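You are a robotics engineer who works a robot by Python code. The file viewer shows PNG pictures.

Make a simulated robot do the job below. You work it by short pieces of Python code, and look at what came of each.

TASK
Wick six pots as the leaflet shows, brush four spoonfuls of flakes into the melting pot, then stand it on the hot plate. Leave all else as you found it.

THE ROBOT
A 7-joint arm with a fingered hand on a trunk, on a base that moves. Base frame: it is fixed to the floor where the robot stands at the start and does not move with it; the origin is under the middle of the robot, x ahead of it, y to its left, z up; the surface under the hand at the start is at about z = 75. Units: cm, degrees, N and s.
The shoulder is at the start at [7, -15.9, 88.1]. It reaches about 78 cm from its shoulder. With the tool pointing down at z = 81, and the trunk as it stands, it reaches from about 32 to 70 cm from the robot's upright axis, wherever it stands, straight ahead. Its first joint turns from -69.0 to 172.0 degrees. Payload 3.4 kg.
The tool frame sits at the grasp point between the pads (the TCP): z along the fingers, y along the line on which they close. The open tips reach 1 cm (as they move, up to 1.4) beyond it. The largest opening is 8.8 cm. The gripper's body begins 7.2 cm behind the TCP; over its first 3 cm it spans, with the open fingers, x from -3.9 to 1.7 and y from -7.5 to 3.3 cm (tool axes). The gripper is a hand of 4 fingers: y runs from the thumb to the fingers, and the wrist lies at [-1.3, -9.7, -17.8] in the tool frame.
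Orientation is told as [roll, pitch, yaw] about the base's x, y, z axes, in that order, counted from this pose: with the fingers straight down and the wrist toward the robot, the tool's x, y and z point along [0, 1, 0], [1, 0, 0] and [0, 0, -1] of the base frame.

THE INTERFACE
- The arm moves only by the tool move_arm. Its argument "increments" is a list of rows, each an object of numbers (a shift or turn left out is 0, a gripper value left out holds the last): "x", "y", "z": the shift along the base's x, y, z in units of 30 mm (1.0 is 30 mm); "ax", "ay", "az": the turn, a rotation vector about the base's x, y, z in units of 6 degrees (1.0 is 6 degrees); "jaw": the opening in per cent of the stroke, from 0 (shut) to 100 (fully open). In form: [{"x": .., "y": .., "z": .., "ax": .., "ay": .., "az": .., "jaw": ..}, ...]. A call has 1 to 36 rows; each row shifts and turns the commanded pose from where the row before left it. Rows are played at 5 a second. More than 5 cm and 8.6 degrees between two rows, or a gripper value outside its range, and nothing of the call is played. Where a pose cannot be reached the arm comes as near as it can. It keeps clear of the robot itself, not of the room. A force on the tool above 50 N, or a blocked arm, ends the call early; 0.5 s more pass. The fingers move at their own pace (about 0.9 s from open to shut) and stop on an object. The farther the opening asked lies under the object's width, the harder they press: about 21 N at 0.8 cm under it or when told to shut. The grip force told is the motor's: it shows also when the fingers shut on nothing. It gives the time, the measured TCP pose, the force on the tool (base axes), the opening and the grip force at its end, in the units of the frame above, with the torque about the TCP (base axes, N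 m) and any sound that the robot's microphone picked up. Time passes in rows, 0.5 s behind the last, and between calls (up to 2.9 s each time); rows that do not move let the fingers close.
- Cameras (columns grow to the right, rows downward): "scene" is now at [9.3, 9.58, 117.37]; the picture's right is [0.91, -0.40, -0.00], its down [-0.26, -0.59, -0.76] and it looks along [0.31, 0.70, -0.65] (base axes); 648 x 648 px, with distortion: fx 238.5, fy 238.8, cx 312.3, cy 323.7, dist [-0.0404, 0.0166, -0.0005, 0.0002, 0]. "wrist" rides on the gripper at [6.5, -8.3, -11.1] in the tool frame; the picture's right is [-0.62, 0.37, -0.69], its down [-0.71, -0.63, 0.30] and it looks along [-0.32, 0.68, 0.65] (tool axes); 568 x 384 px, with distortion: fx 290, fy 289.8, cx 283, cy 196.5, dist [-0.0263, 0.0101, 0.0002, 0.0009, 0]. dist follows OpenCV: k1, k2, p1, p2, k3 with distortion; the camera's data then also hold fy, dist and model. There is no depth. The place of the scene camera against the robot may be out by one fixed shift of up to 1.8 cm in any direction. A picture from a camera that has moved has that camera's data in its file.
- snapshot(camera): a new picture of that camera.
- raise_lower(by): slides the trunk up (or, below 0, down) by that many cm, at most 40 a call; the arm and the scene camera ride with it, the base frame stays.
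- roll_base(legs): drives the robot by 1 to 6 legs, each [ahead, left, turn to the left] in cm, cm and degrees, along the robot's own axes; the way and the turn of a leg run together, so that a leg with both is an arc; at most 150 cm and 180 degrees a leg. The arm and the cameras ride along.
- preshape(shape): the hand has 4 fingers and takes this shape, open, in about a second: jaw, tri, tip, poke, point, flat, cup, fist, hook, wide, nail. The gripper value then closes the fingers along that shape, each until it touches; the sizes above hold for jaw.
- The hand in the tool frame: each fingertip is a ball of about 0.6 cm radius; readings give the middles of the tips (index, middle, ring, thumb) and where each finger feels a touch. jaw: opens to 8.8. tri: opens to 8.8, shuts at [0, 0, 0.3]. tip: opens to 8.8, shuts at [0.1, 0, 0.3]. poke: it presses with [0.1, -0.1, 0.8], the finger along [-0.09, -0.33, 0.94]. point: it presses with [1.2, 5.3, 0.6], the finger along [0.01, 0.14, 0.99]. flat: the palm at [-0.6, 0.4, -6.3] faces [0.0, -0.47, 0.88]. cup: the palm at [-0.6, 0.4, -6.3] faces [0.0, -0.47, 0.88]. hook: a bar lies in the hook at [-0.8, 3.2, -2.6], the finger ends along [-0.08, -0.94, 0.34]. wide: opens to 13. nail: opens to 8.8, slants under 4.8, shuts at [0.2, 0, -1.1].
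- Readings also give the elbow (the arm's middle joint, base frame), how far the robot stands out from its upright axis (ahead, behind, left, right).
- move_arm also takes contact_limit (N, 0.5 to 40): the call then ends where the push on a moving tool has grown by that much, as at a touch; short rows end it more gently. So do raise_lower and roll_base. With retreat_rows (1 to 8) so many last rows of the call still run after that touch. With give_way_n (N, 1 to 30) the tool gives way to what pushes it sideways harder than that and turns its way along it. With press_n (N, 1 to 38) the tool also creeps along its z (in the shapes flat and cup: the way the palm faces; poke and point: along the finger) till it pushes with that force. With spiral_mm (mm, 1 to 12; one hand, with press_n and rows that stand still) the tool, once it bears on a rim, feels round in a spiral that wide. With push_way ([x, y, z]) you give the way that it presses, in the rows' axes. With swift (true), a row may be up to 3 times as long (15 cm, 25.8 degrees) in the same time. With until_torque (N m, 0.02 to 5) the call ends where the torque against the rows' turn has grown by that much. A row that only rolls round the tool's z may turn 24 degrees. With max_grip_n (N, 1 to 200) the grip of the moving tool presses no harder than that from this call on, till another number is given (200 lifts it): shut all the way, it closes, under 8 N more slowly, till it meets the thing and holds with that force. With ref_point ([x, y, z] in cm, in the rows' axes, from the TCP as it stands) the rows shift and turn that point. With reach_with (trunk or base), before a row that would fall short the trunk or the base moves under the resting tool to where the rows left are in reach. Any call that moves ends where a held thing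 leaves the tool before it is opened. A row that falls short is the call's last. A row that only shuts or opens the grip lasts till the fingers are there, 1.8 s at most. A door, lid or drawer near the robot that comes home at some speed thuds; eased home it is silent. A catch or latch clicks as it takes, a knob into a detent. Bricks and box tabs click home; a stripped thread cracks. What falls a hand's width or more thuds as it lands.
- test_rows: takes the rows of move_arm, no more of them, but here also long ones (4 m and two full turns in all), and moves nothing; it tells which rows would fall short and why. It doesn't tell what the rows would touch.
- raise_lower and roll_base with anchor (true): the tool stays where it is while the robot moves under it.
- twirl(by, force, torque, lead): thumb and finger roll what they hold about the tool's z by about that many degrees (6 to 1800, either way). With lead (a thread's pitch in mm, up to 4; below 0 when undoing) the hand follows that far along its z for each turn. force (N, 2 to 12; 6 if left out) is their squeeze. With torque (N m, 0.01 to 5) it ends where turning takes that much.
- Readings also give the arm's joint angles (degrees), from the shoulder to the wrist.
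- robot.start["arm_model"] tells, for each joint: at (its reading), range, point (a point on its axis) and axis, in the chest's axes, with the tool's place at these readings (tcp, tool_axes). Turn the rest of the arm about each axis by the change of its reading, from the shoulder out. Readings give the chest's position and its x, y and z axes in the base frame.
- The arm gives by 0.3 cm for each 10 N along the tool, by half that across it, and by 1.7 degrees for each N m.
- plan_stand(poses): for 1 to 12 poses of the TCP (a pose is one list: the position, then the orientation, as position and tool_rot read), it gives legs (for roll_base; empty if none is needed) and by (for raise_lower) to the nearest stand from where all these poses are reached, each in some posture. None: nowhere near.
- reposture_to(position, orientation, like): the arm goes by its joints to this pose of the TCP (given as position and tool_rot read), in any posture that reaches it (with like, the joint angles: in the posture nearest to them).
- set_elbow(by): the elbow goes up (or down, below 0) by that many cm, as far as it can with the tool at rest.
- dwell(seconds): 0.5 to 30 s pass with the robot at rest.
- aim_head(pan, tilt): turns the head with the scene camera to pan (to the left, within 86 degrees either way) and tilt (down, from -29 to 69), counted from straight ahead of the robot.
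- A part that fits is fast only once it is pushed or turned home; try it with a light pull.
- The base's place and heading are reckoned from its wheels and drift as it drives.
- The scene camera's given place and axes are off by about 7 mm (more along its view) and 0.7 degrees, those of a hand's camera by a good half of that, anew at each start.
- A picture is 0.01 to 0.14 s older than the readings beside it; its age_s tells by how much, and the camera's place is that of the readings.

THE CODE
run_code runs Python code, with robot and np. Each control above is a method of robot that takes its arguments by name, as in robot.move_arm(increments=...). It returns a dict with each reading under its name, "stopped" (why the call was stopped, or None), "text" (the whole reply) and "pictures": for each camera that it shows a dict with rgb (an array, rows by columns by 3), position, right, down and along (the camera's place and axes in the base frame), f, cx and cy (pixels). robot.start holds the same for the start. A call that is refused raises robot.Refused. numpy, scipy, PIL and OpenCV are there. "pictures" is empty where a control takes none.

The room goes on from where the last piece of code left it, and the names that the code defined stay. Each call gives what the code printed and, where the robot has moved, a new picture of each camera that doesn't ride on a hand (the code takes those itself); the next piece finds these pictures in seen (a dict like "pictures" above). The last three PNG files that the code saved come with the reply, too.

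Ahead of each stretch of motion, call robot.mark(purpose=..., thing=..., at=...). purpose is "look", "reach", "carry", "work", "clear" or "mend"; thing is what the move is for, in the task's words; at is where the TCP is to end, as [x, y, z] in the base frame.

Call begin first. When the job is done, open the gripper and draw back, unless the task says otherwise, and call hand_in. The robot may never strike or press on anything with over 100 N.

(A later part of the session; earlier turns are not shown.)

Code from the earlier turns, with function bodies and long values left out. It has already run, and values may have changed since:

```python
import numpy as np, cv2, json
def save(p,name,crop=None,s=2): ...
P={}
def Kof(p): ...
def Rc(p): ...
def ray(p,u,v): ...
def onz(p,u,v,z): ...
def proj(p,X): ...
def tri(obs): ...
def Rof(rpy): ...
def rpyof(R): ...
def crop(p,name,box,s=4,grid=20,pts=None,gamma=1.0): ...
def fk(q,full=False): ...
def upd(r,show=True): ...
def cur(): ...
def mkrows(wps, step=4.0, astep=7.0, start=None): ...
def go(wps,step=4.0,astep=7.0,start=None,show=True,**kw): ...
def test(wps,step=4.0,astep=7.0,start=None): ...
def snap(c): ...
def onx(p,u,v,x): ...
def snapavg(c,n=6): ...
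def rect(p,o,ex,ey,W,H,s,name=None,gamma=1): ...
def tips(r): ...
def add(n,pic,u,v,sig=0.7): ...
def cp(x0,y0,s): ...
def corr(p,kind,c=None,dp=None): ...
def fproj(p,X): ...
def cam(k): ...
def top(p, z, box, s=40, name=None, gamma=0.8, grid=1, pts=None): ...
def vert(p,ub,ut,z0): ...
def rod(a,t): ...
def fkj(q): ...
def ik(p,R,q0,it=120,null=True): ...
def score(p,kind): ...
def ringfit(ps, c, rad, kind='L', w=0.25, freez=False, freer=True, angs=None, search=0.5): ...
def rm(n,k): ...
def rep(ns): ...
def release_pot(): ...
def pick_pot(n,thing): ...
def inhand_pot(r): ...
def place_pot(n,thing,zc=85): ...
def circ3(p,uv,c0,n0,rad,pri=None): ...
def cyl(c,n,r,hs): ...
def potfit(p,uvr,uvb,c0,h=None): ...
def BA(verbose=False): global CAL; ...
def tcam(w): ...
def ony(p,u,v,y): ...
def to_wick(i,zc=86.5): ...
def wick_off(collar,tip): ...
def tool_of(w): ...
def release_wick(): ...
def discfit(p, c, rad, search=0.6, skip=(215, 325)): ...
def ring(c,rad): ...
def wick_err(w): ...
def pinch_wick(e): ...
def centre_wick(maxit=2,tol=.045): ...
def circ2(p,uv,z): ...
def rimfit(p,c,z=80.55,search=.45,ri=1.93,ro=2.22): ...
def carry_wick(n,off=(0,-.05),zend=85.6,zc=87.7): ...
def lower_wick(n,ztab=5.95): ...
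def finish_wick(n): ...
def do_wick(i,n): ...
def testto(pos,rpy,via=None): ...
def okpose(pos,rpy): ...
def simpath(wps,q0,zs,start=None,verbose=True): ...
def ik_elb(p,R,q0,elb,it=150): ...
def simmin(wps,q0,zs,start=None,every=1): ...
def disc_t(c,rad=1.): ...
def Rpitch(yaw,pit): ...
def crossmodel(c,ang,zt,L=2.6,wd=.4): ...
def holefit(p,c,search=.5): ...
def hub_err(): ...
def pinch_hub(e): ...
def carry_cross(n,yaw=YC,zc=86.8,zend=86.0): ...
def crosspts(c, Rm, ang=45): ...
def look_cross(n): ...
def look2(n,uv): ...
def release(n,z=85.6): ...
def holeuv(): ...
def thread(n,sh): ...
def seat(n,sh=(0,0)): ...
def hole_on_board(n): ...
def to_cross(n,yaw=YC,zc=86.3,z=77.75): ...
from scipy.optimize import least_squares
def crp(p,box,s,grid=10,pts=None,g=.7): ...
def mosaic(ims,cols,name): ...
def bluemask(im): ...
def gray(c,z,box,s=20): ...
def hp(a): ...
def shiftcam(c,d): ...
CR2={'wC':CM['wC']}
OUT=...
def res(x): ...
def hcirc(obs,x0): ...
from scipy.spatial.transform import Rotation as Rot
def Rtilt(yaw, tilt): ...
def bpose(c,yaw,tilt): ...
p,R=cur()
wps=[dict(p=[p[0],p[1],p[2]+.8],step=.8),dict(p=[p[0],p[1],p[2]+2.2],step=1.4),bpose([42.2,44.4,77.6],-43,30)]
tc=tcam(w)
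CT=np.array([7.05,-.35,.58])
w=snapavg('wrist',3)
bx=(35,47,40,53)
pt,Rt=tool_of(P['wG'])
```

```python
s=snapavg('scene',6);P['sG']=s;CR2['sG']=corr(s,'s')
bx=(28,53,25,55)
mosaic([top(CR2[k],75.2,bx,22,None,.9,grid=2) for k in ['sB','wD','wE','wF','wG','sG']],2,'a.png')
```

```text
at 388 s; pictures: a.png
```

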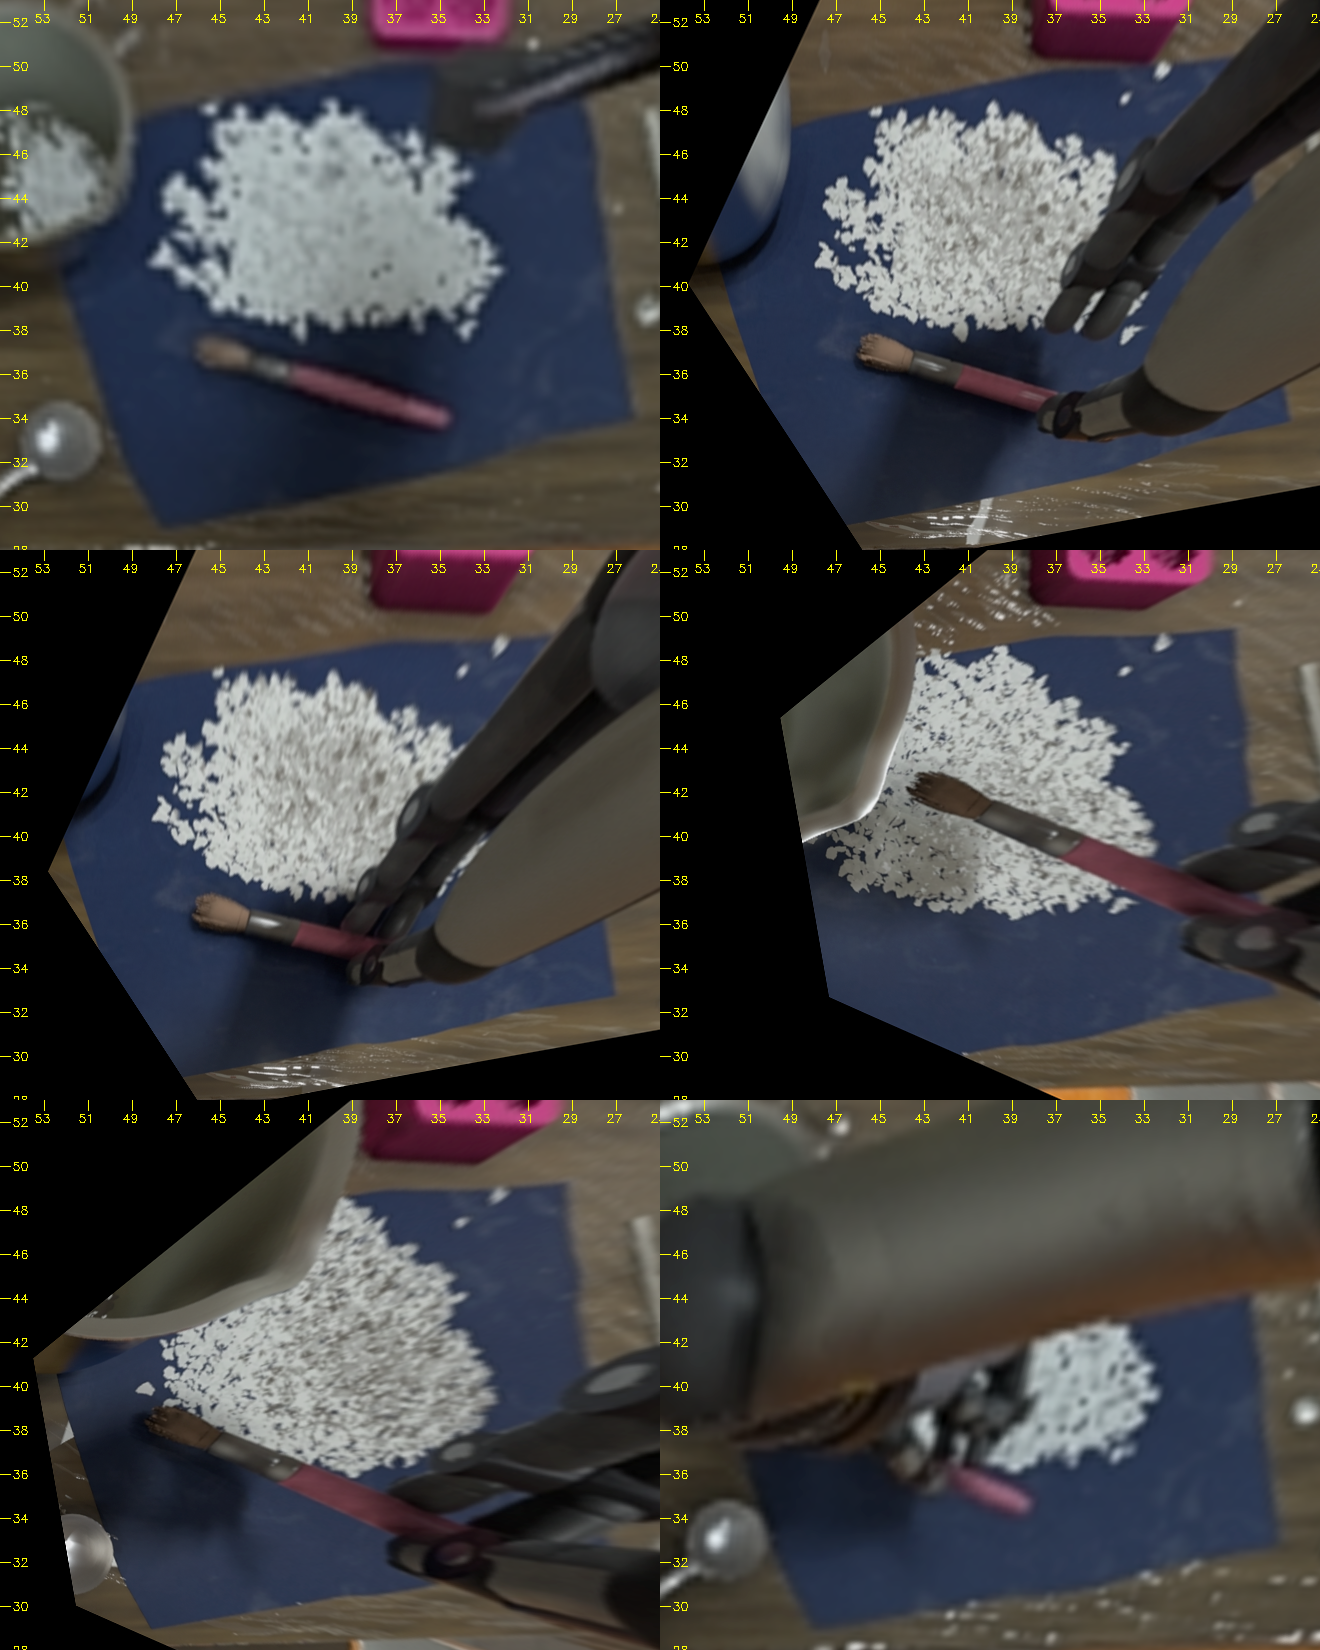

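```python
bx=(36,43,41,50)
mosaic([top(CR2[k],75.2,bx,85,None,.9,grid=1) for k in ['wF','wG']]+[crp(P['wG'],(100,70,240,190),5,10,None,.7)],2,'a.png')
crop(P['wG'],'b.png',(110,100,200,200),12,10,None,.55)
```

```text
at 388 s; pictures: a.png, b.png
```

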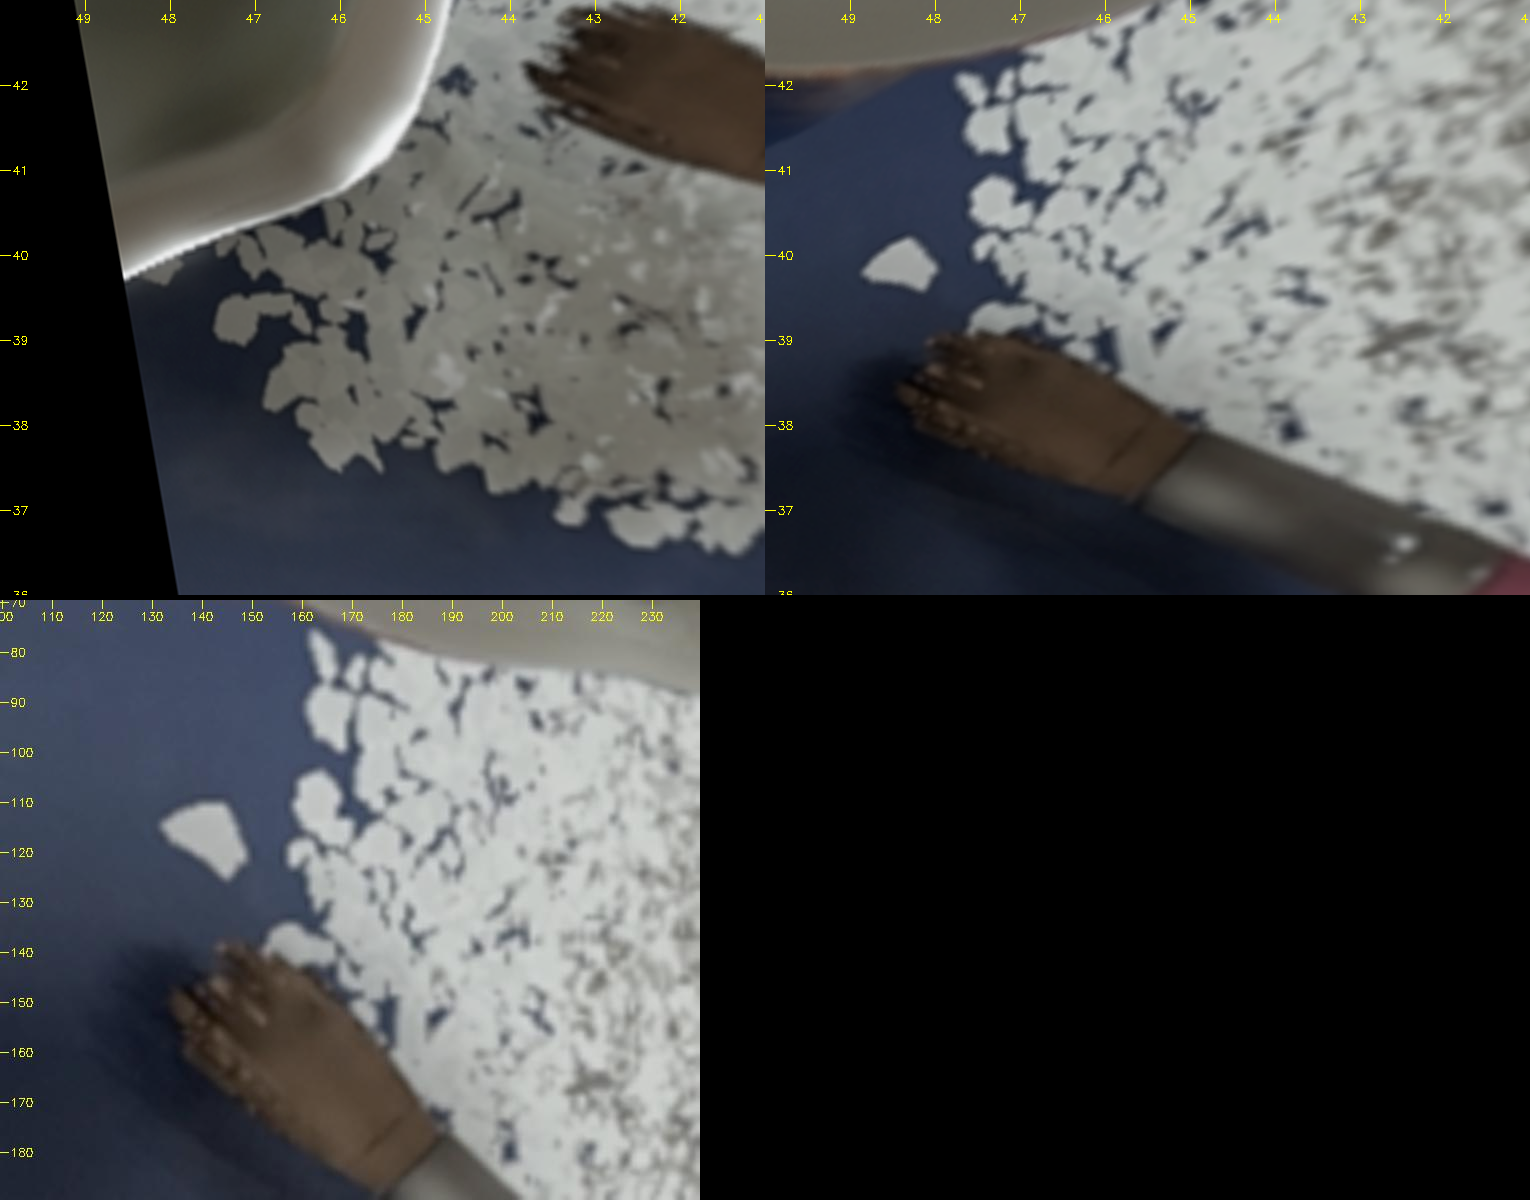

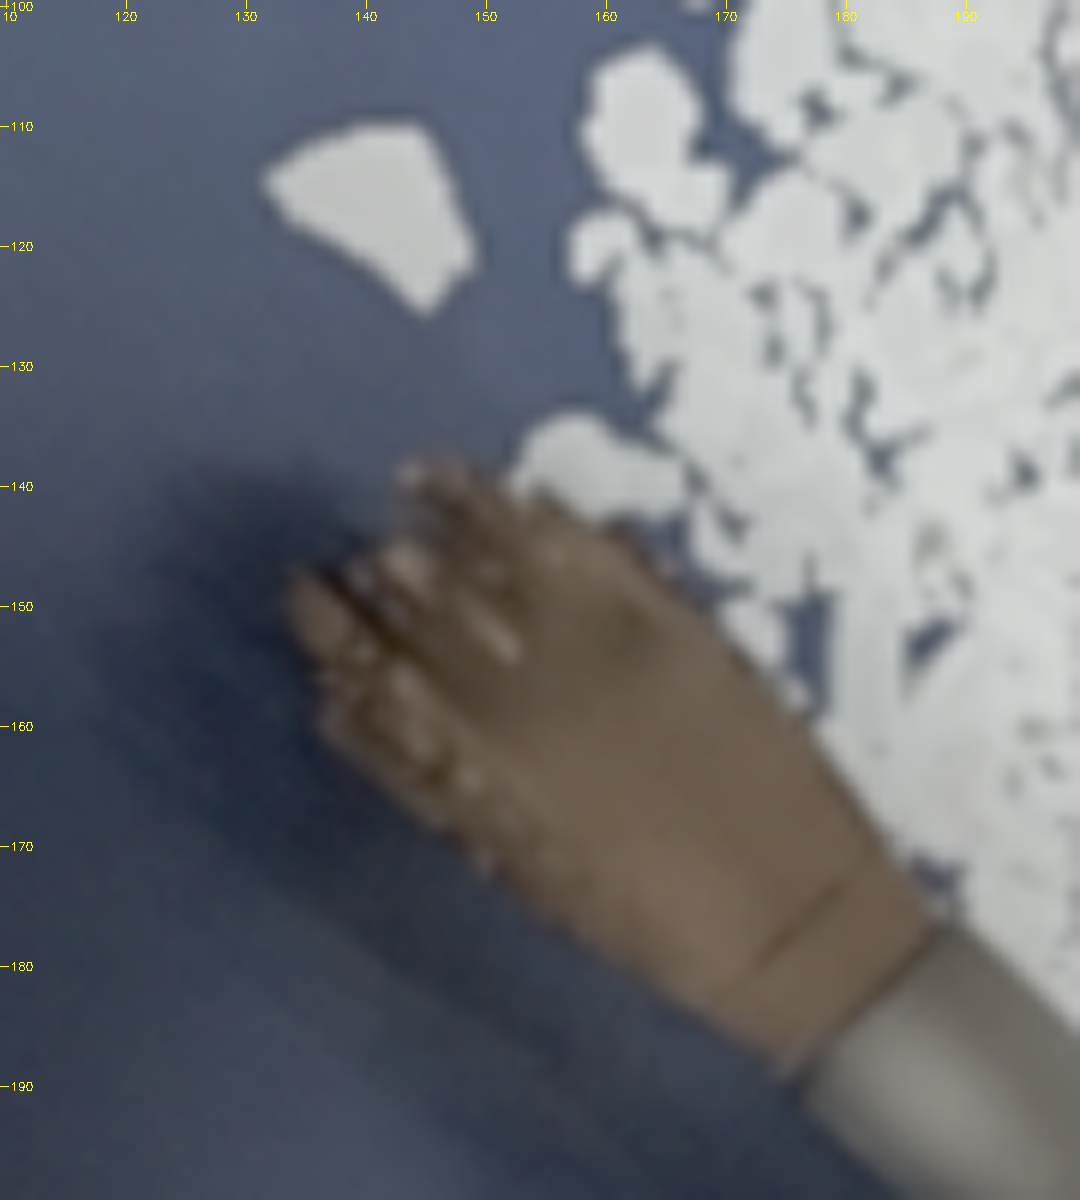

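```python
robot.mark(purpose="work", thing="flakes", at=[float(x) for x in bpose([39.6,45.8,75.15],-43,30)['p']])
go([dict(bpose([39.5,46.4,76.4],-43,30),step=2),dict(bpose([41,44.5,76.2],-43,30),step=2),dict(bpose([41,44.5,75.15],-43,30),step=.4),dict(bpose([39.6,45.8,75.15],-43,30),step=.5)],contact_limit=6)
def lookb(key,bx=(34,44,41,52),s=60):
    w=snapavg('wrist',3);P[key]=w;CR2[key]=corr(w,'w');pt,Rt=tool_of(w);print('CT',pt+Rt@CT)
    crop(w,'a.png',(40,60,280,280),5,20,fproj(tcam(w),np.array([CT,CT+[.7,0,0],[3,-.3,.55]])),.7)
    top(CR2[key],75.2,bx,s,'b.png',.8,grid=1)
lookb('wH')
```

```text
stopped: None | t=391.3 position=[35.8, 41.35, 79.05] tool_rot=[-30.1, 0.0, -42.6] wrist_force=[0.7, 0.4, -0.7] torque=[0.02, -0.03, -0.02] gripper_width=0.18 finger_force=5.4
    touch: [[0.76, 0.18, 0.52], [-0.74, 0.25, 0.56], -, [0.16, -0.62, 0.55]]
    joint angles: [91.5, 26.7, 39.7, 100.3, 60.7, 84.3, -61.5]
    elbow: [27.04, 36.18, 117.45]
    joints allow a turn about the tool's z of: [270.0, -80.0]
CT [39.71 45.85 75.1 ]
at 392 s; pictures: scene, a.png, b.png
```

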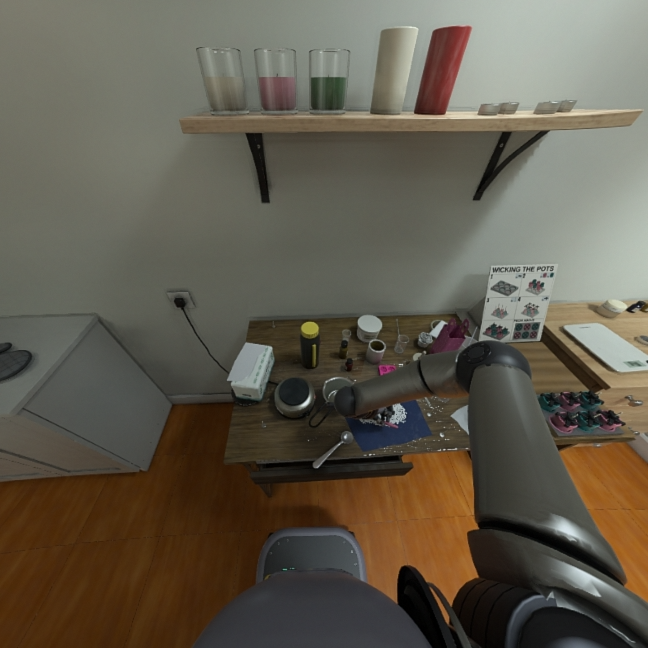

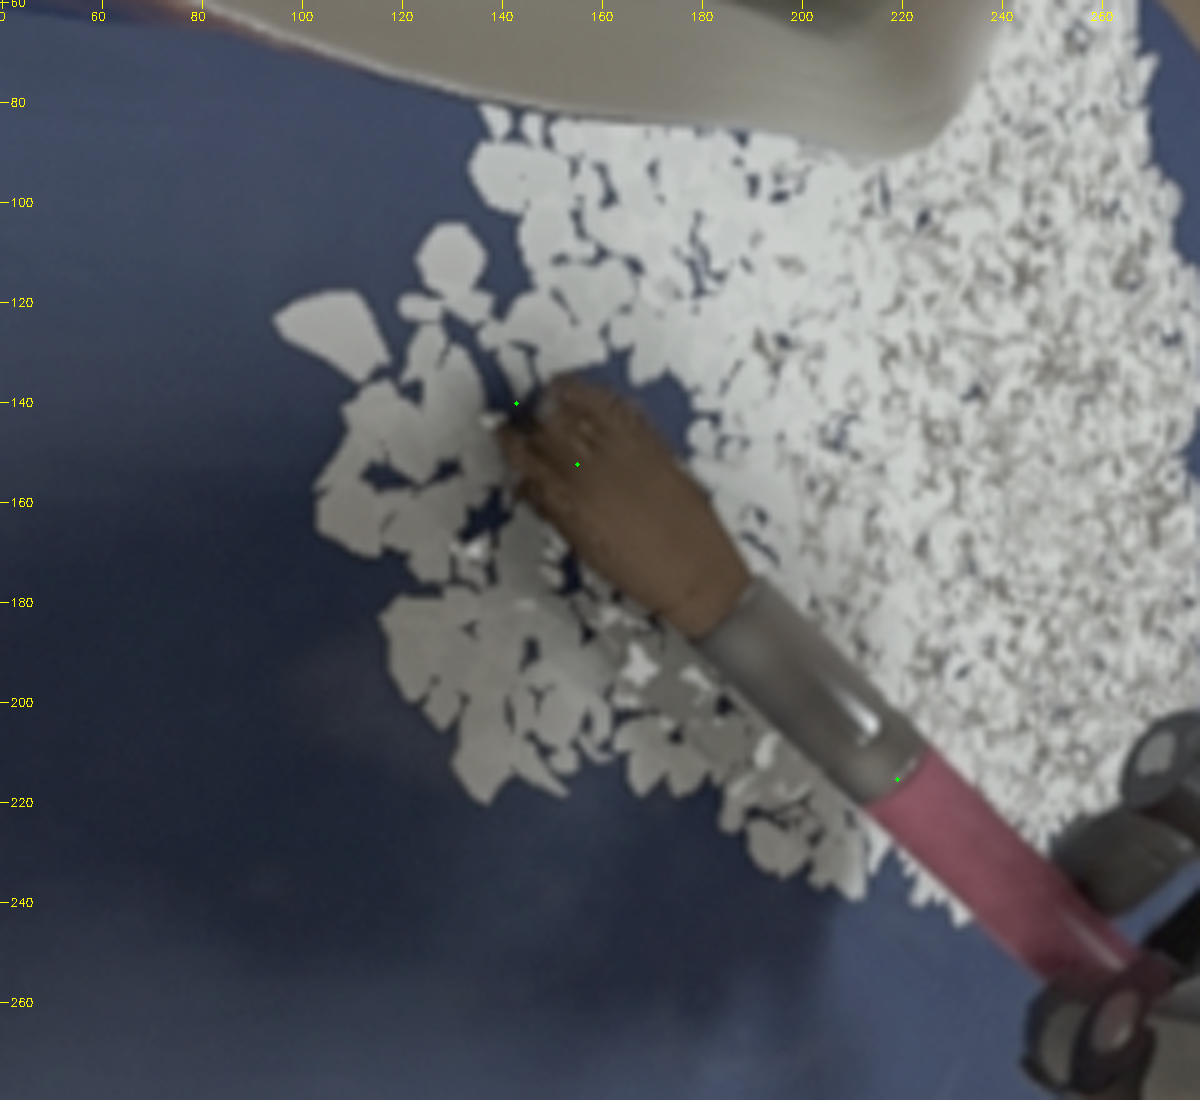

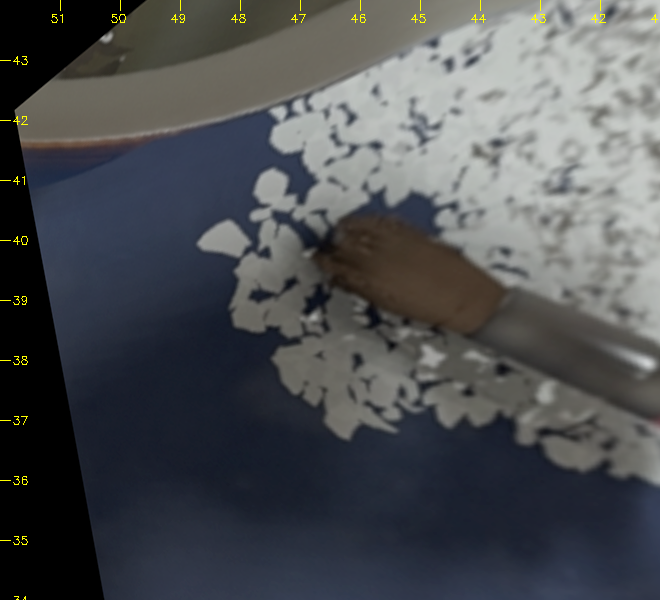

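```python
robot.mark(purpose="work", thing="flakes", at=[float(x) for x in bpose([35.2,49.9,75.2],-43,30)['p']])
go([dict(bpose([35.2,49.9,75.2],-43,30),step=.7)],contact_limit=6)
lookb('wI',(30,43,43,56),55)
```

```text
stopped: None | t=394.9 position=[31.66, 45.41, 79.24] tool_rot=[-30.0, 0.1, -43.1] wrist_force=[1.4, -0.5, -0.6] torque=[-0.02, 0.04, -0.04] gripper_width=0.18 finger_force=5.3
    touch: [[0.82, 0.16, 0.57], [-0.67, 0.37, 0.49], -, [0.04, -0.54, 0.51]]
    joint angles: [89.3, 23.6, 42.4, 107.2, 62.1, 90.7, -52.7]
    elbow: [27.33, 37.59, 116.54]
    joints allow a turn about the tool's z of: [250.0, -90.0]
CT [35.42 49.76 75.15]
at 395 s; pictures: scene, a.png, b.png
```

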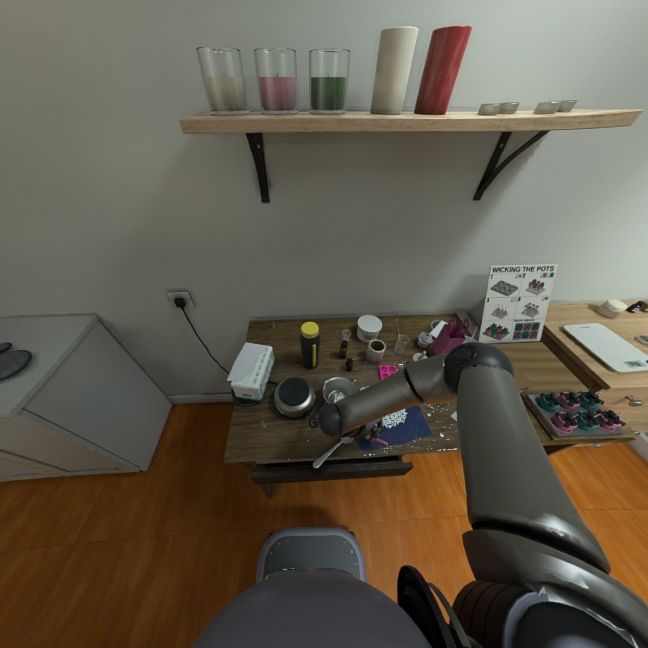

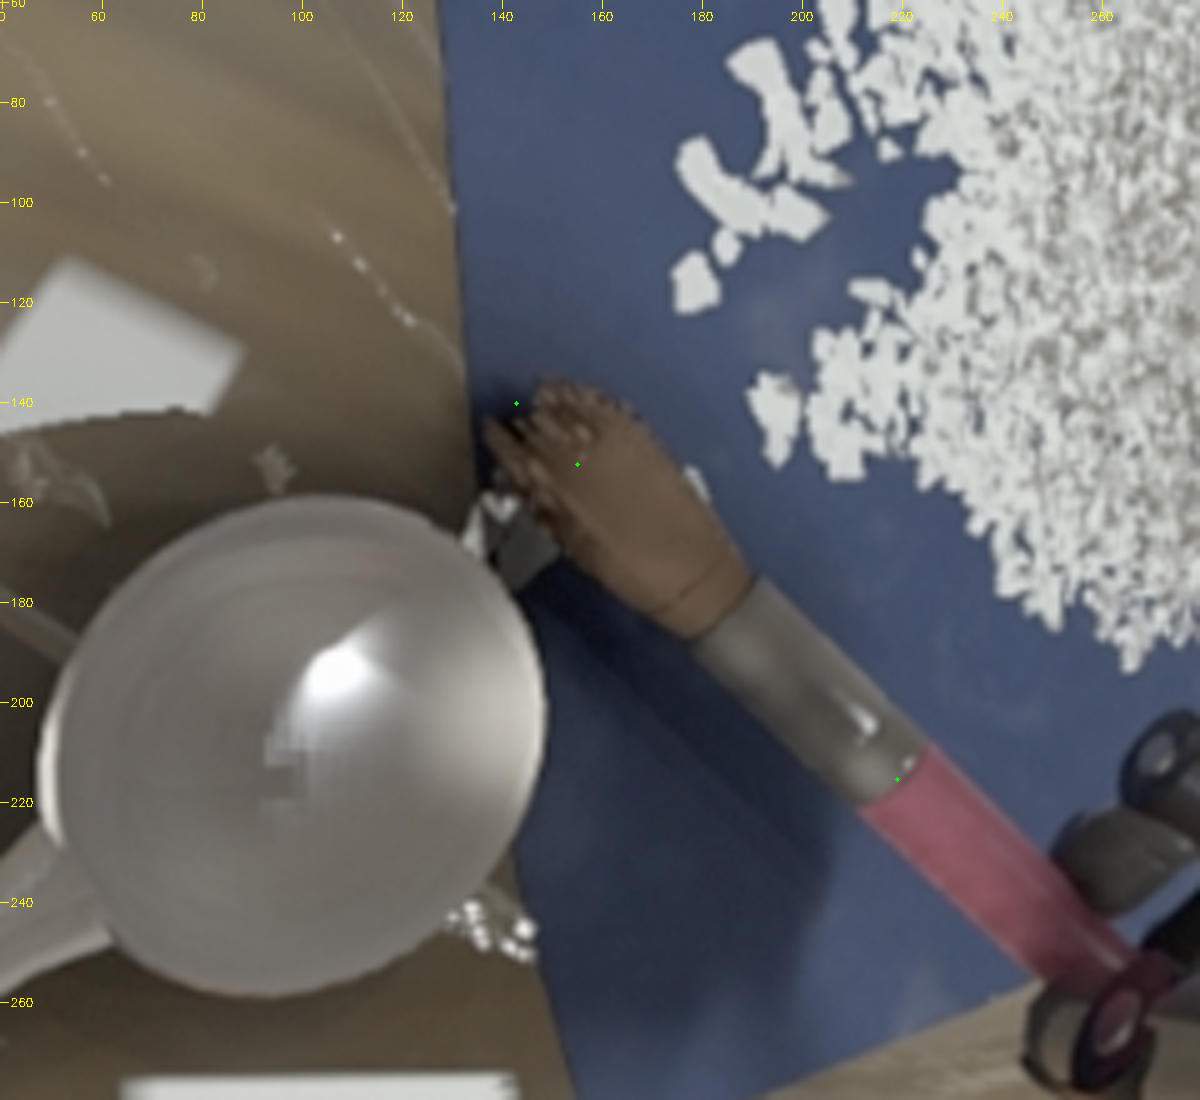

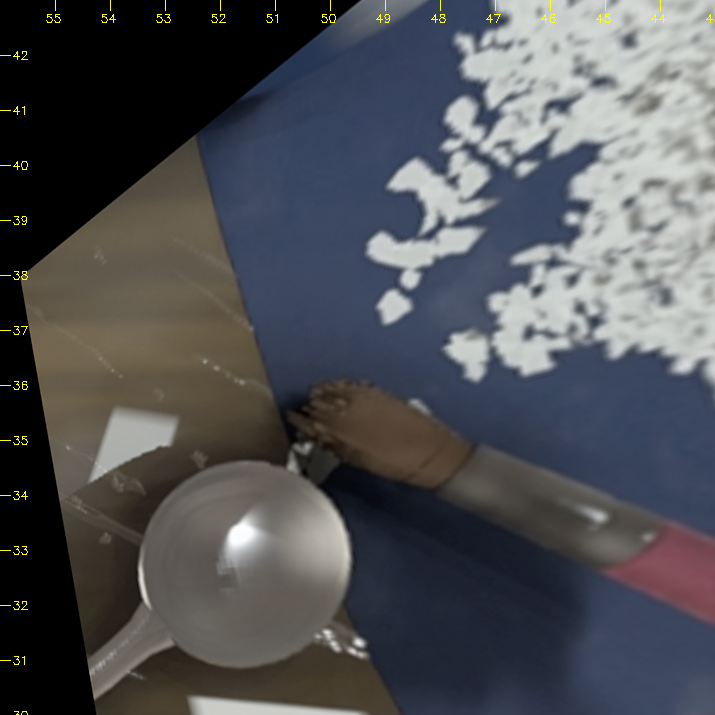

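```python
go([dict(bpose([34.35,50.7,75.25],-43,30),step=.4)],contact_limit=6)
lookb('wJ',(30,43,43,56),55)
```

```text
stopped: None | t=399.7 position=[30.59, 46.23, 79.4] tool_rot=[-30.0, 0.0, -43.0] wrist_force=[0.7, 0.3, 0.5] torque=[-0.02, 0.0, 0.0] gripper_width=0.17 finger_force=6.1
    touch: [[0.79, 0.24, 0.48], [-0.68, 0.31, 0.58], -, [-0.04, -0.62, 0.55]]
    joint angles: [89.0, 22.6, 42.9, 108.9, 62.7, 92.1, -50.5]
    elbow: [27.54, 38.14, 116.36]
    joints allow a turn about the tool's z of: [250.0, -90.0]
CT [34.37 50.77 75.29]
at 400 s; pictures: scene, a.png, b.png
```

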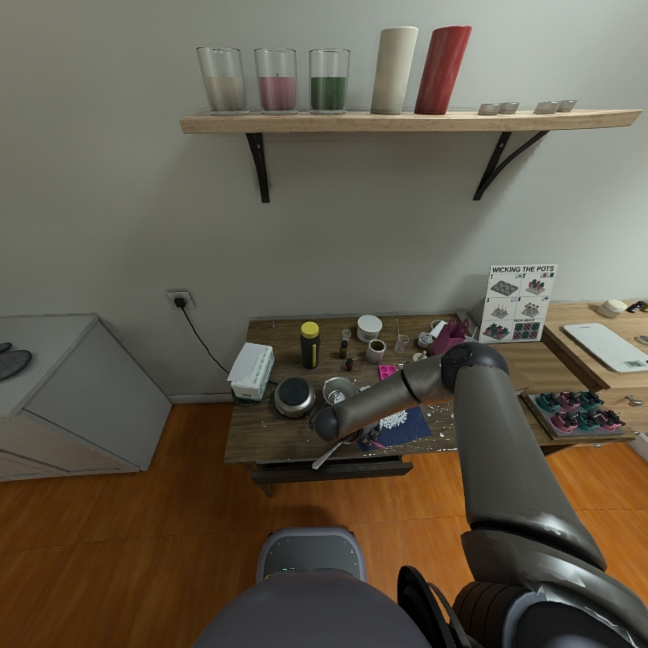

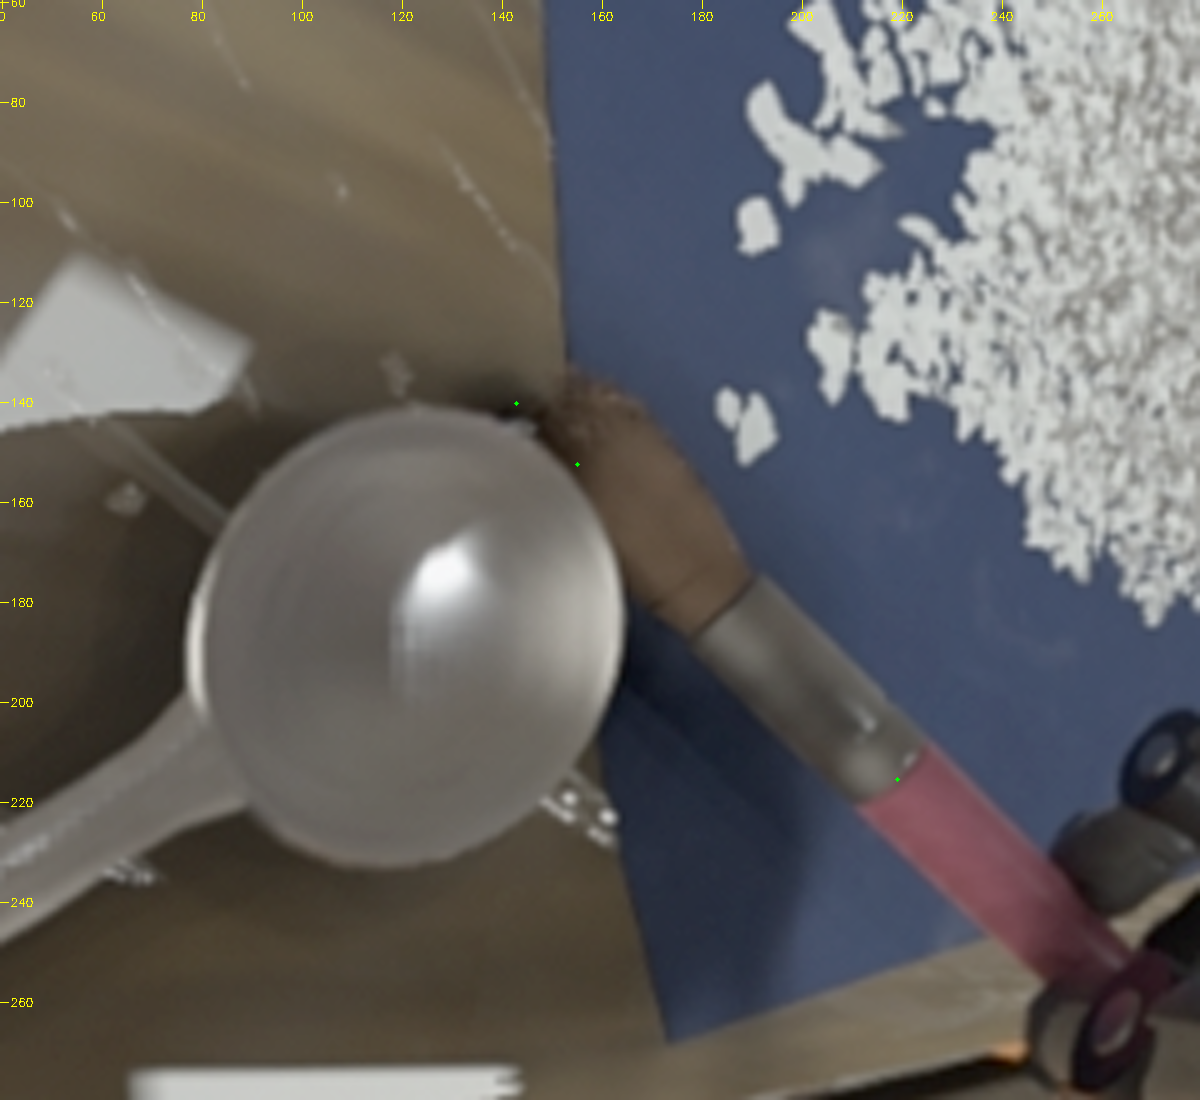

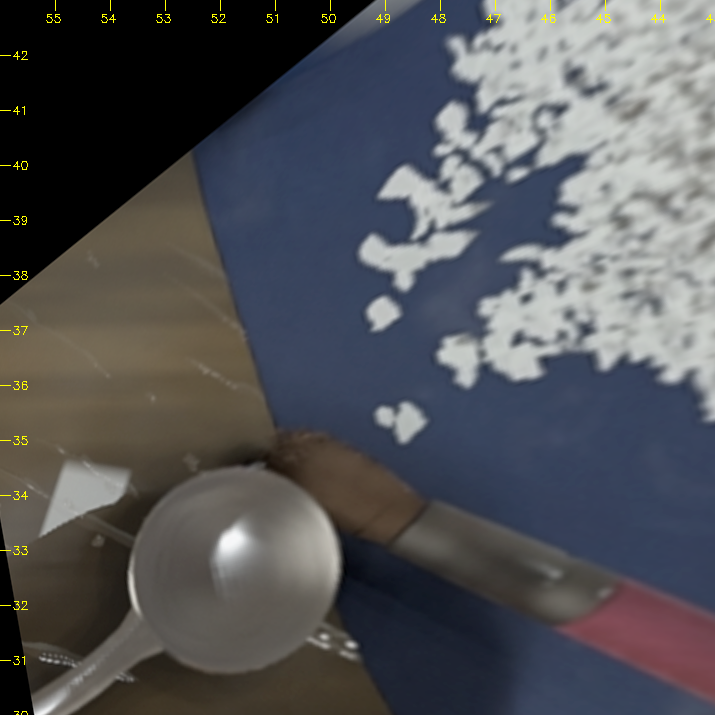

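```python
s=snapavg('scene',6);P['sJ']=s;CR2['sJ']=corr(s,'s')
OUT2={'wI':[(104,158.5),(135,170),(148.5,200),(135,237),(92,259),(60,245),(47.3,215),(55,186),(78,165)],'wJ':[(123,140.7),(150,148),(164.3,182),(150,218),(117,233),(88,220),(77,190),(84,165),(100,147)]}
for k in ['wI','wJ']:
    OUTs=OUT;OUT={k:OUT2[k]}
    f=least_squares(lambda x:res([x[0],x[1],x[2],-.09,-.03,1.77,1.77]),[33,52,75.8]);print(k,f.x,np.std(f.fun));OUT=OUTs
OUT={**OUT,'wI':OUT2['wI']}
f=least_squares(res,[33,52,75.8,0,0,1.8,1.8]);print(f.x,np.std(f.fun))
A=np.array([32.82,52.14]);E=np.array([25.56,61.81]);u=(E-A)/np.linalg.norm(E-A);n=np.array([-u[1],u[0],0]);print(u,np.linalg.norm(E-A))
def onplane(c,uv):
    o,d=ray(c,*uv);X=o+d*((np.array([*A,0])-o)@n)/(d@n);return np.round([(X[:2]-A)@u,X[2]],2)
def ridge(key,us,v0,half=5):
    im=P[key]['rgb'].astype(float);g=im[...,2]
    out=[]
    for uu,vv in zip(us,v0):
        col=g[int(vv)-half:int(vv)+half+1,uu];w=np.clip(col-np.maximum(col[0],col[-1])-5,0,None);w=np.minimum(w,w.max()*.6)
        out.append((uu,int(vv)-half+(w*np.arange(len(w))).sum()/w.sum()))
    return out
us=list(range(292,320,2));L=ridge('s0',us,np.interp(us,[292,305,312,320],[310.4,312.3,313.7,317.3]),4)
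print([tuple(onplane(CR2['s0'],q)) for q in L])
us=list(range(72,112,3));L=ridge('sA',us,np.interp(us,[72,90,100,111],[490.5,478,471,465.5]),5)
print([tuple(onplane(CR2['sA'],q)) for q in L])
crop(P['wJ'],'a.png',(0,120,200,330),5,20,None,.7)
```

```text
wI [32.78 52.2  76.1 ] 0.03471001735427989
wJ [32.6  52.46 76.13] 0.02840353750471961
[32.81 52.12 75.91 -0.09 -0.02  1.76  1.78] 0.08260148401958939
[-0.6  0.8] 12.092001488587407
[(np.float64(11.24), np.float64(74.63)), (np.float64(10.54), np.float64(74.86)), (np.float64(9.85), np.float64(75.07)), (np.float64(9.17), np.float64(75.15)), (np.float64(8.5), np.float64(75.21)), (np.float64(7.84), np.float64(75.36)), (np.float64(7.18), np.float64(75.52)), (np.float64(6.52), np.float64(75.65)), (np.float64(5.88), np.float64(75.75)), (np.float64(5.24), np.float64(75.81)), (np.float64(4.6), np.float64(75.98)), (np.float64(3.97), np.float64(75.96)), (np.float64(3.35), np.float64(75.98)), (np.float64(2.72), np.float64(75.83))]
[(np.float64(10.94), np.float64(74.91)), (np.float64(10.48), np.float64(74.65)), (np.float64(9.48), np.float64(75.33)), (np.float64(8.93), np.float64(75.22)), (np.float64(8.18), np.float64(75.44)), (np.float64(7.57), np.float64(75.39)), (np.float64(6.8), np.float64(75.63)), (np.float64(6.03), np.float64(75.84)), (np.float64(5.33), np.float64(75.92)), (np.float64(4.64), np.float64(75.99)), (np.float64(3.9), np.float64(76.1)), (np.float64(3.24), np.float64(76.07)), (np.float64(2.67), np.float64(75.85)), (np.float64(2.02), np.float64(75.78))]
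at 404 s; pictures: a.png
```

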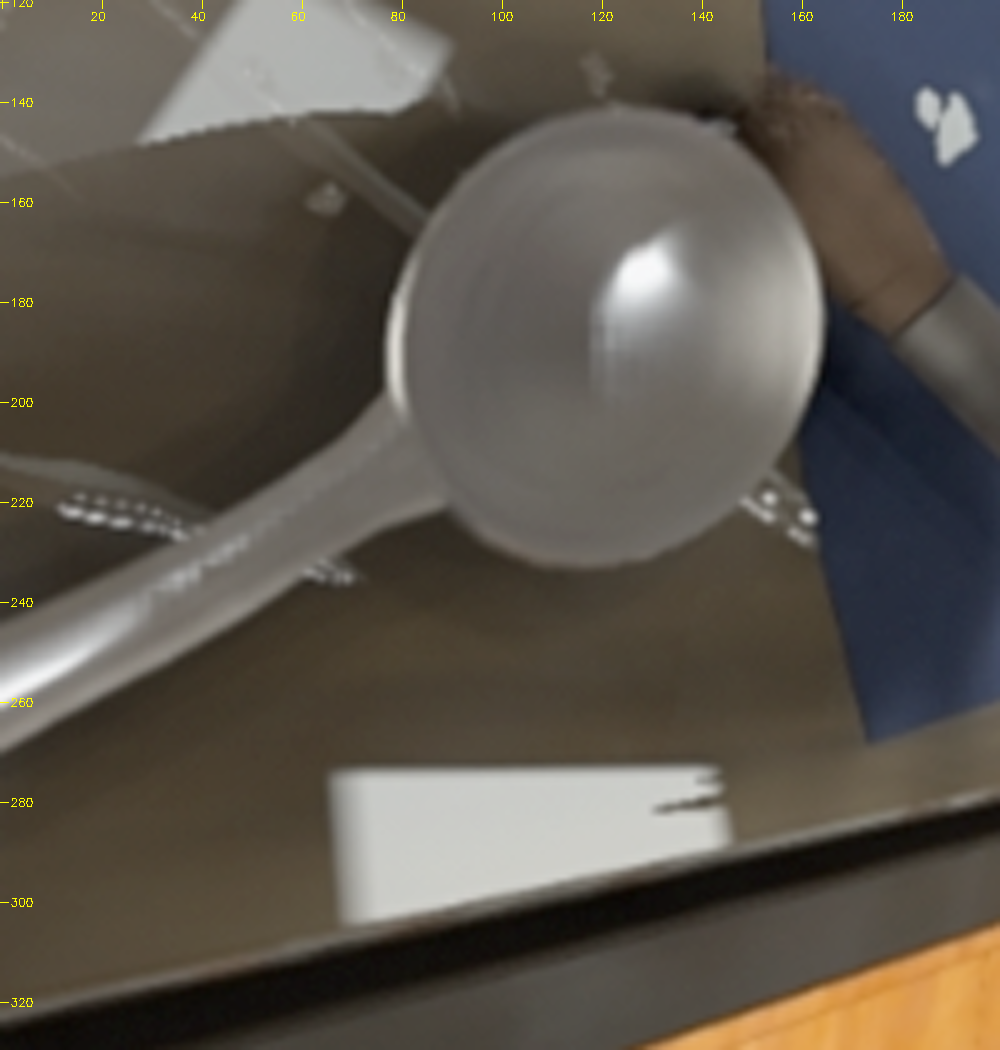

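```python
BG=np.array([33.2,39.1]);yawB=-15
robot.mark(purpose="carry", thing="brush", at=[float(BG[0]),float(BG[1]),76.2])
wps=[dict(bpose([35.1,50.0,75.9],-43,30),step=1),dict(bpose([35.3,49.2,77.3],-40,27),step=2),dict(p=[*BG,78.2],R=[0,0,yawB]),dict(p=[*BG,77],step=1.2)]
go(wps,show=False)
go([dict(p=[*BG,76.22],R=[0,0,yawB],step=.3)],contact_limit=5)
lookb('wK',(28,53,25,57),25)
```

```text
stopped: None | t=407.9 position=[33.04, 39.08, 76.19] tool_rot=[-0.2, -0.2, -15.4] wrist_force=[-0.8, -0.6, 1.2] torque=[-0.02, 0.04, 0.03] gripper_width=0.21 finger_force=5.0
    touch: [[0.69, 0.2, 0.45], [-0.82, 0.28, 0.54], -, [0.01, -0.64, 0.5]]
    joint angles: [96.4, 55.1, 23.9, 118.8, 4.2, 53.1, -49.7]
    elbow: [17.81, 24.88, 118.36]
    joints allow a turn about the tool's z of: [290.0, -230.0]
CT [34.58 45.97 75.71]
at 408 s; pictures: scene, a.png, b.png
```

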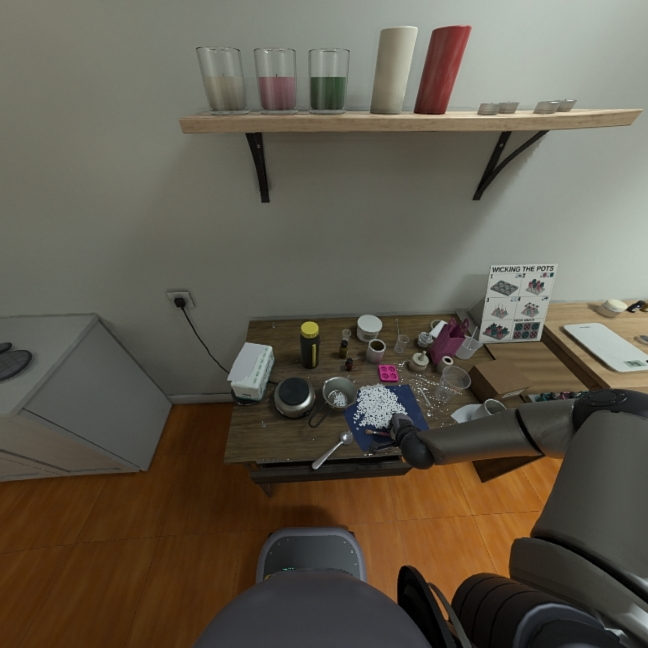

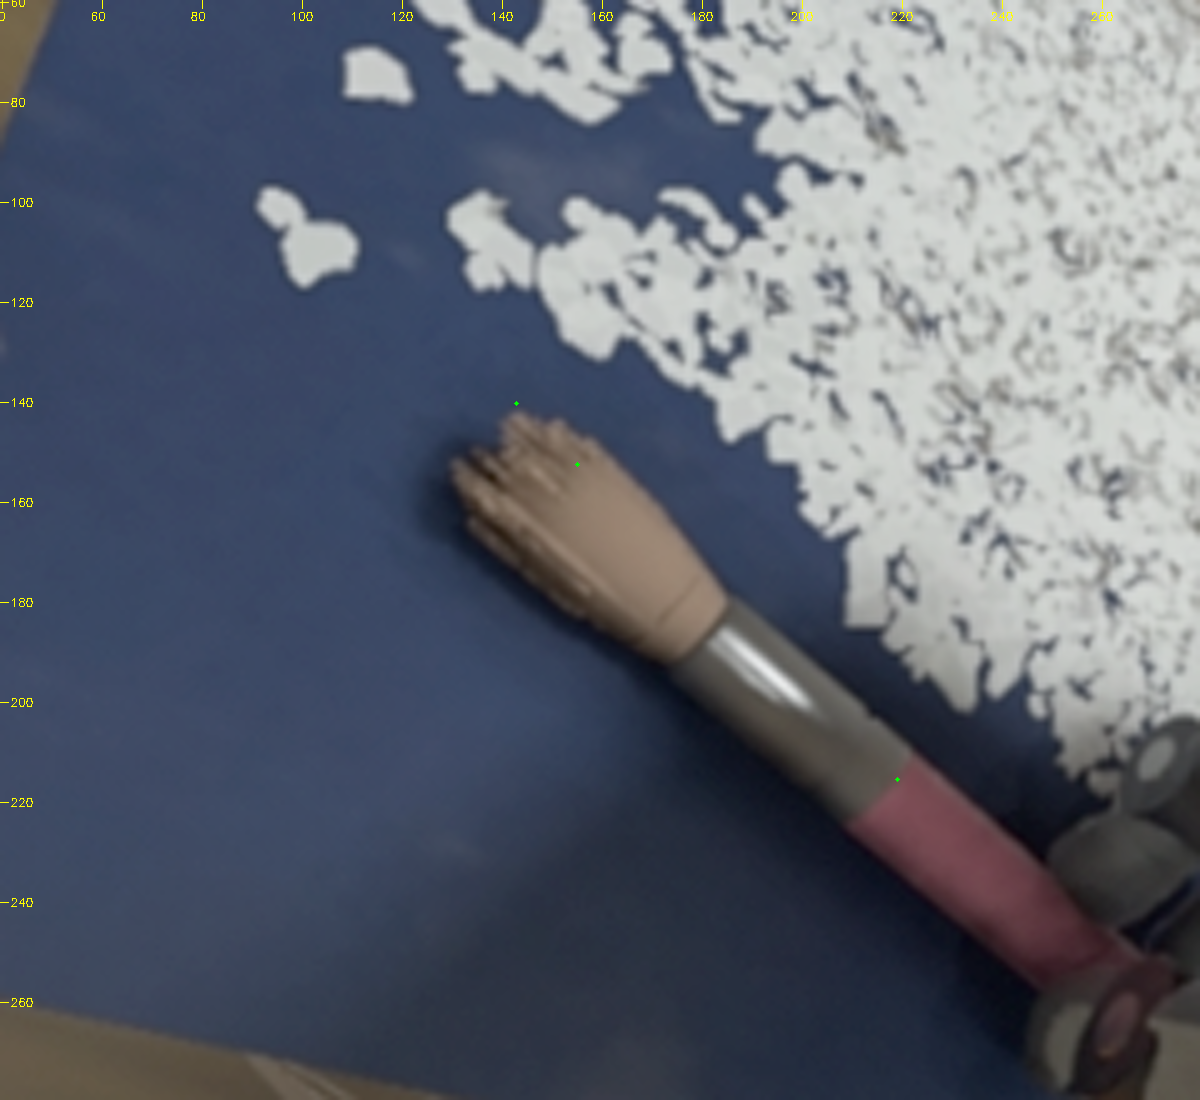

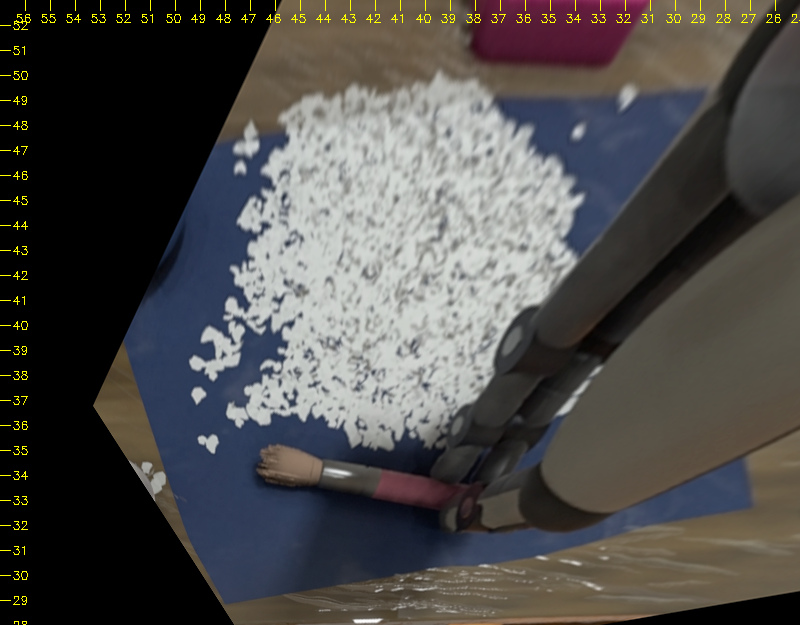

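```python
s=snapavg('scene',8);P['sK']=s;CR2['sK']=corr(s,'s')
mosaic([crp(P['wK'],(0,60,70,140),10,10,None,.7),crp(P['sK'],(325,380,415,455),10,10,None,.7)],2,'a.png')
crop(P['wK'],'b.png',(0,0,400,300),3,20,None,.8)
```

```text
at 409 s; pictures: a.png, b.png
```

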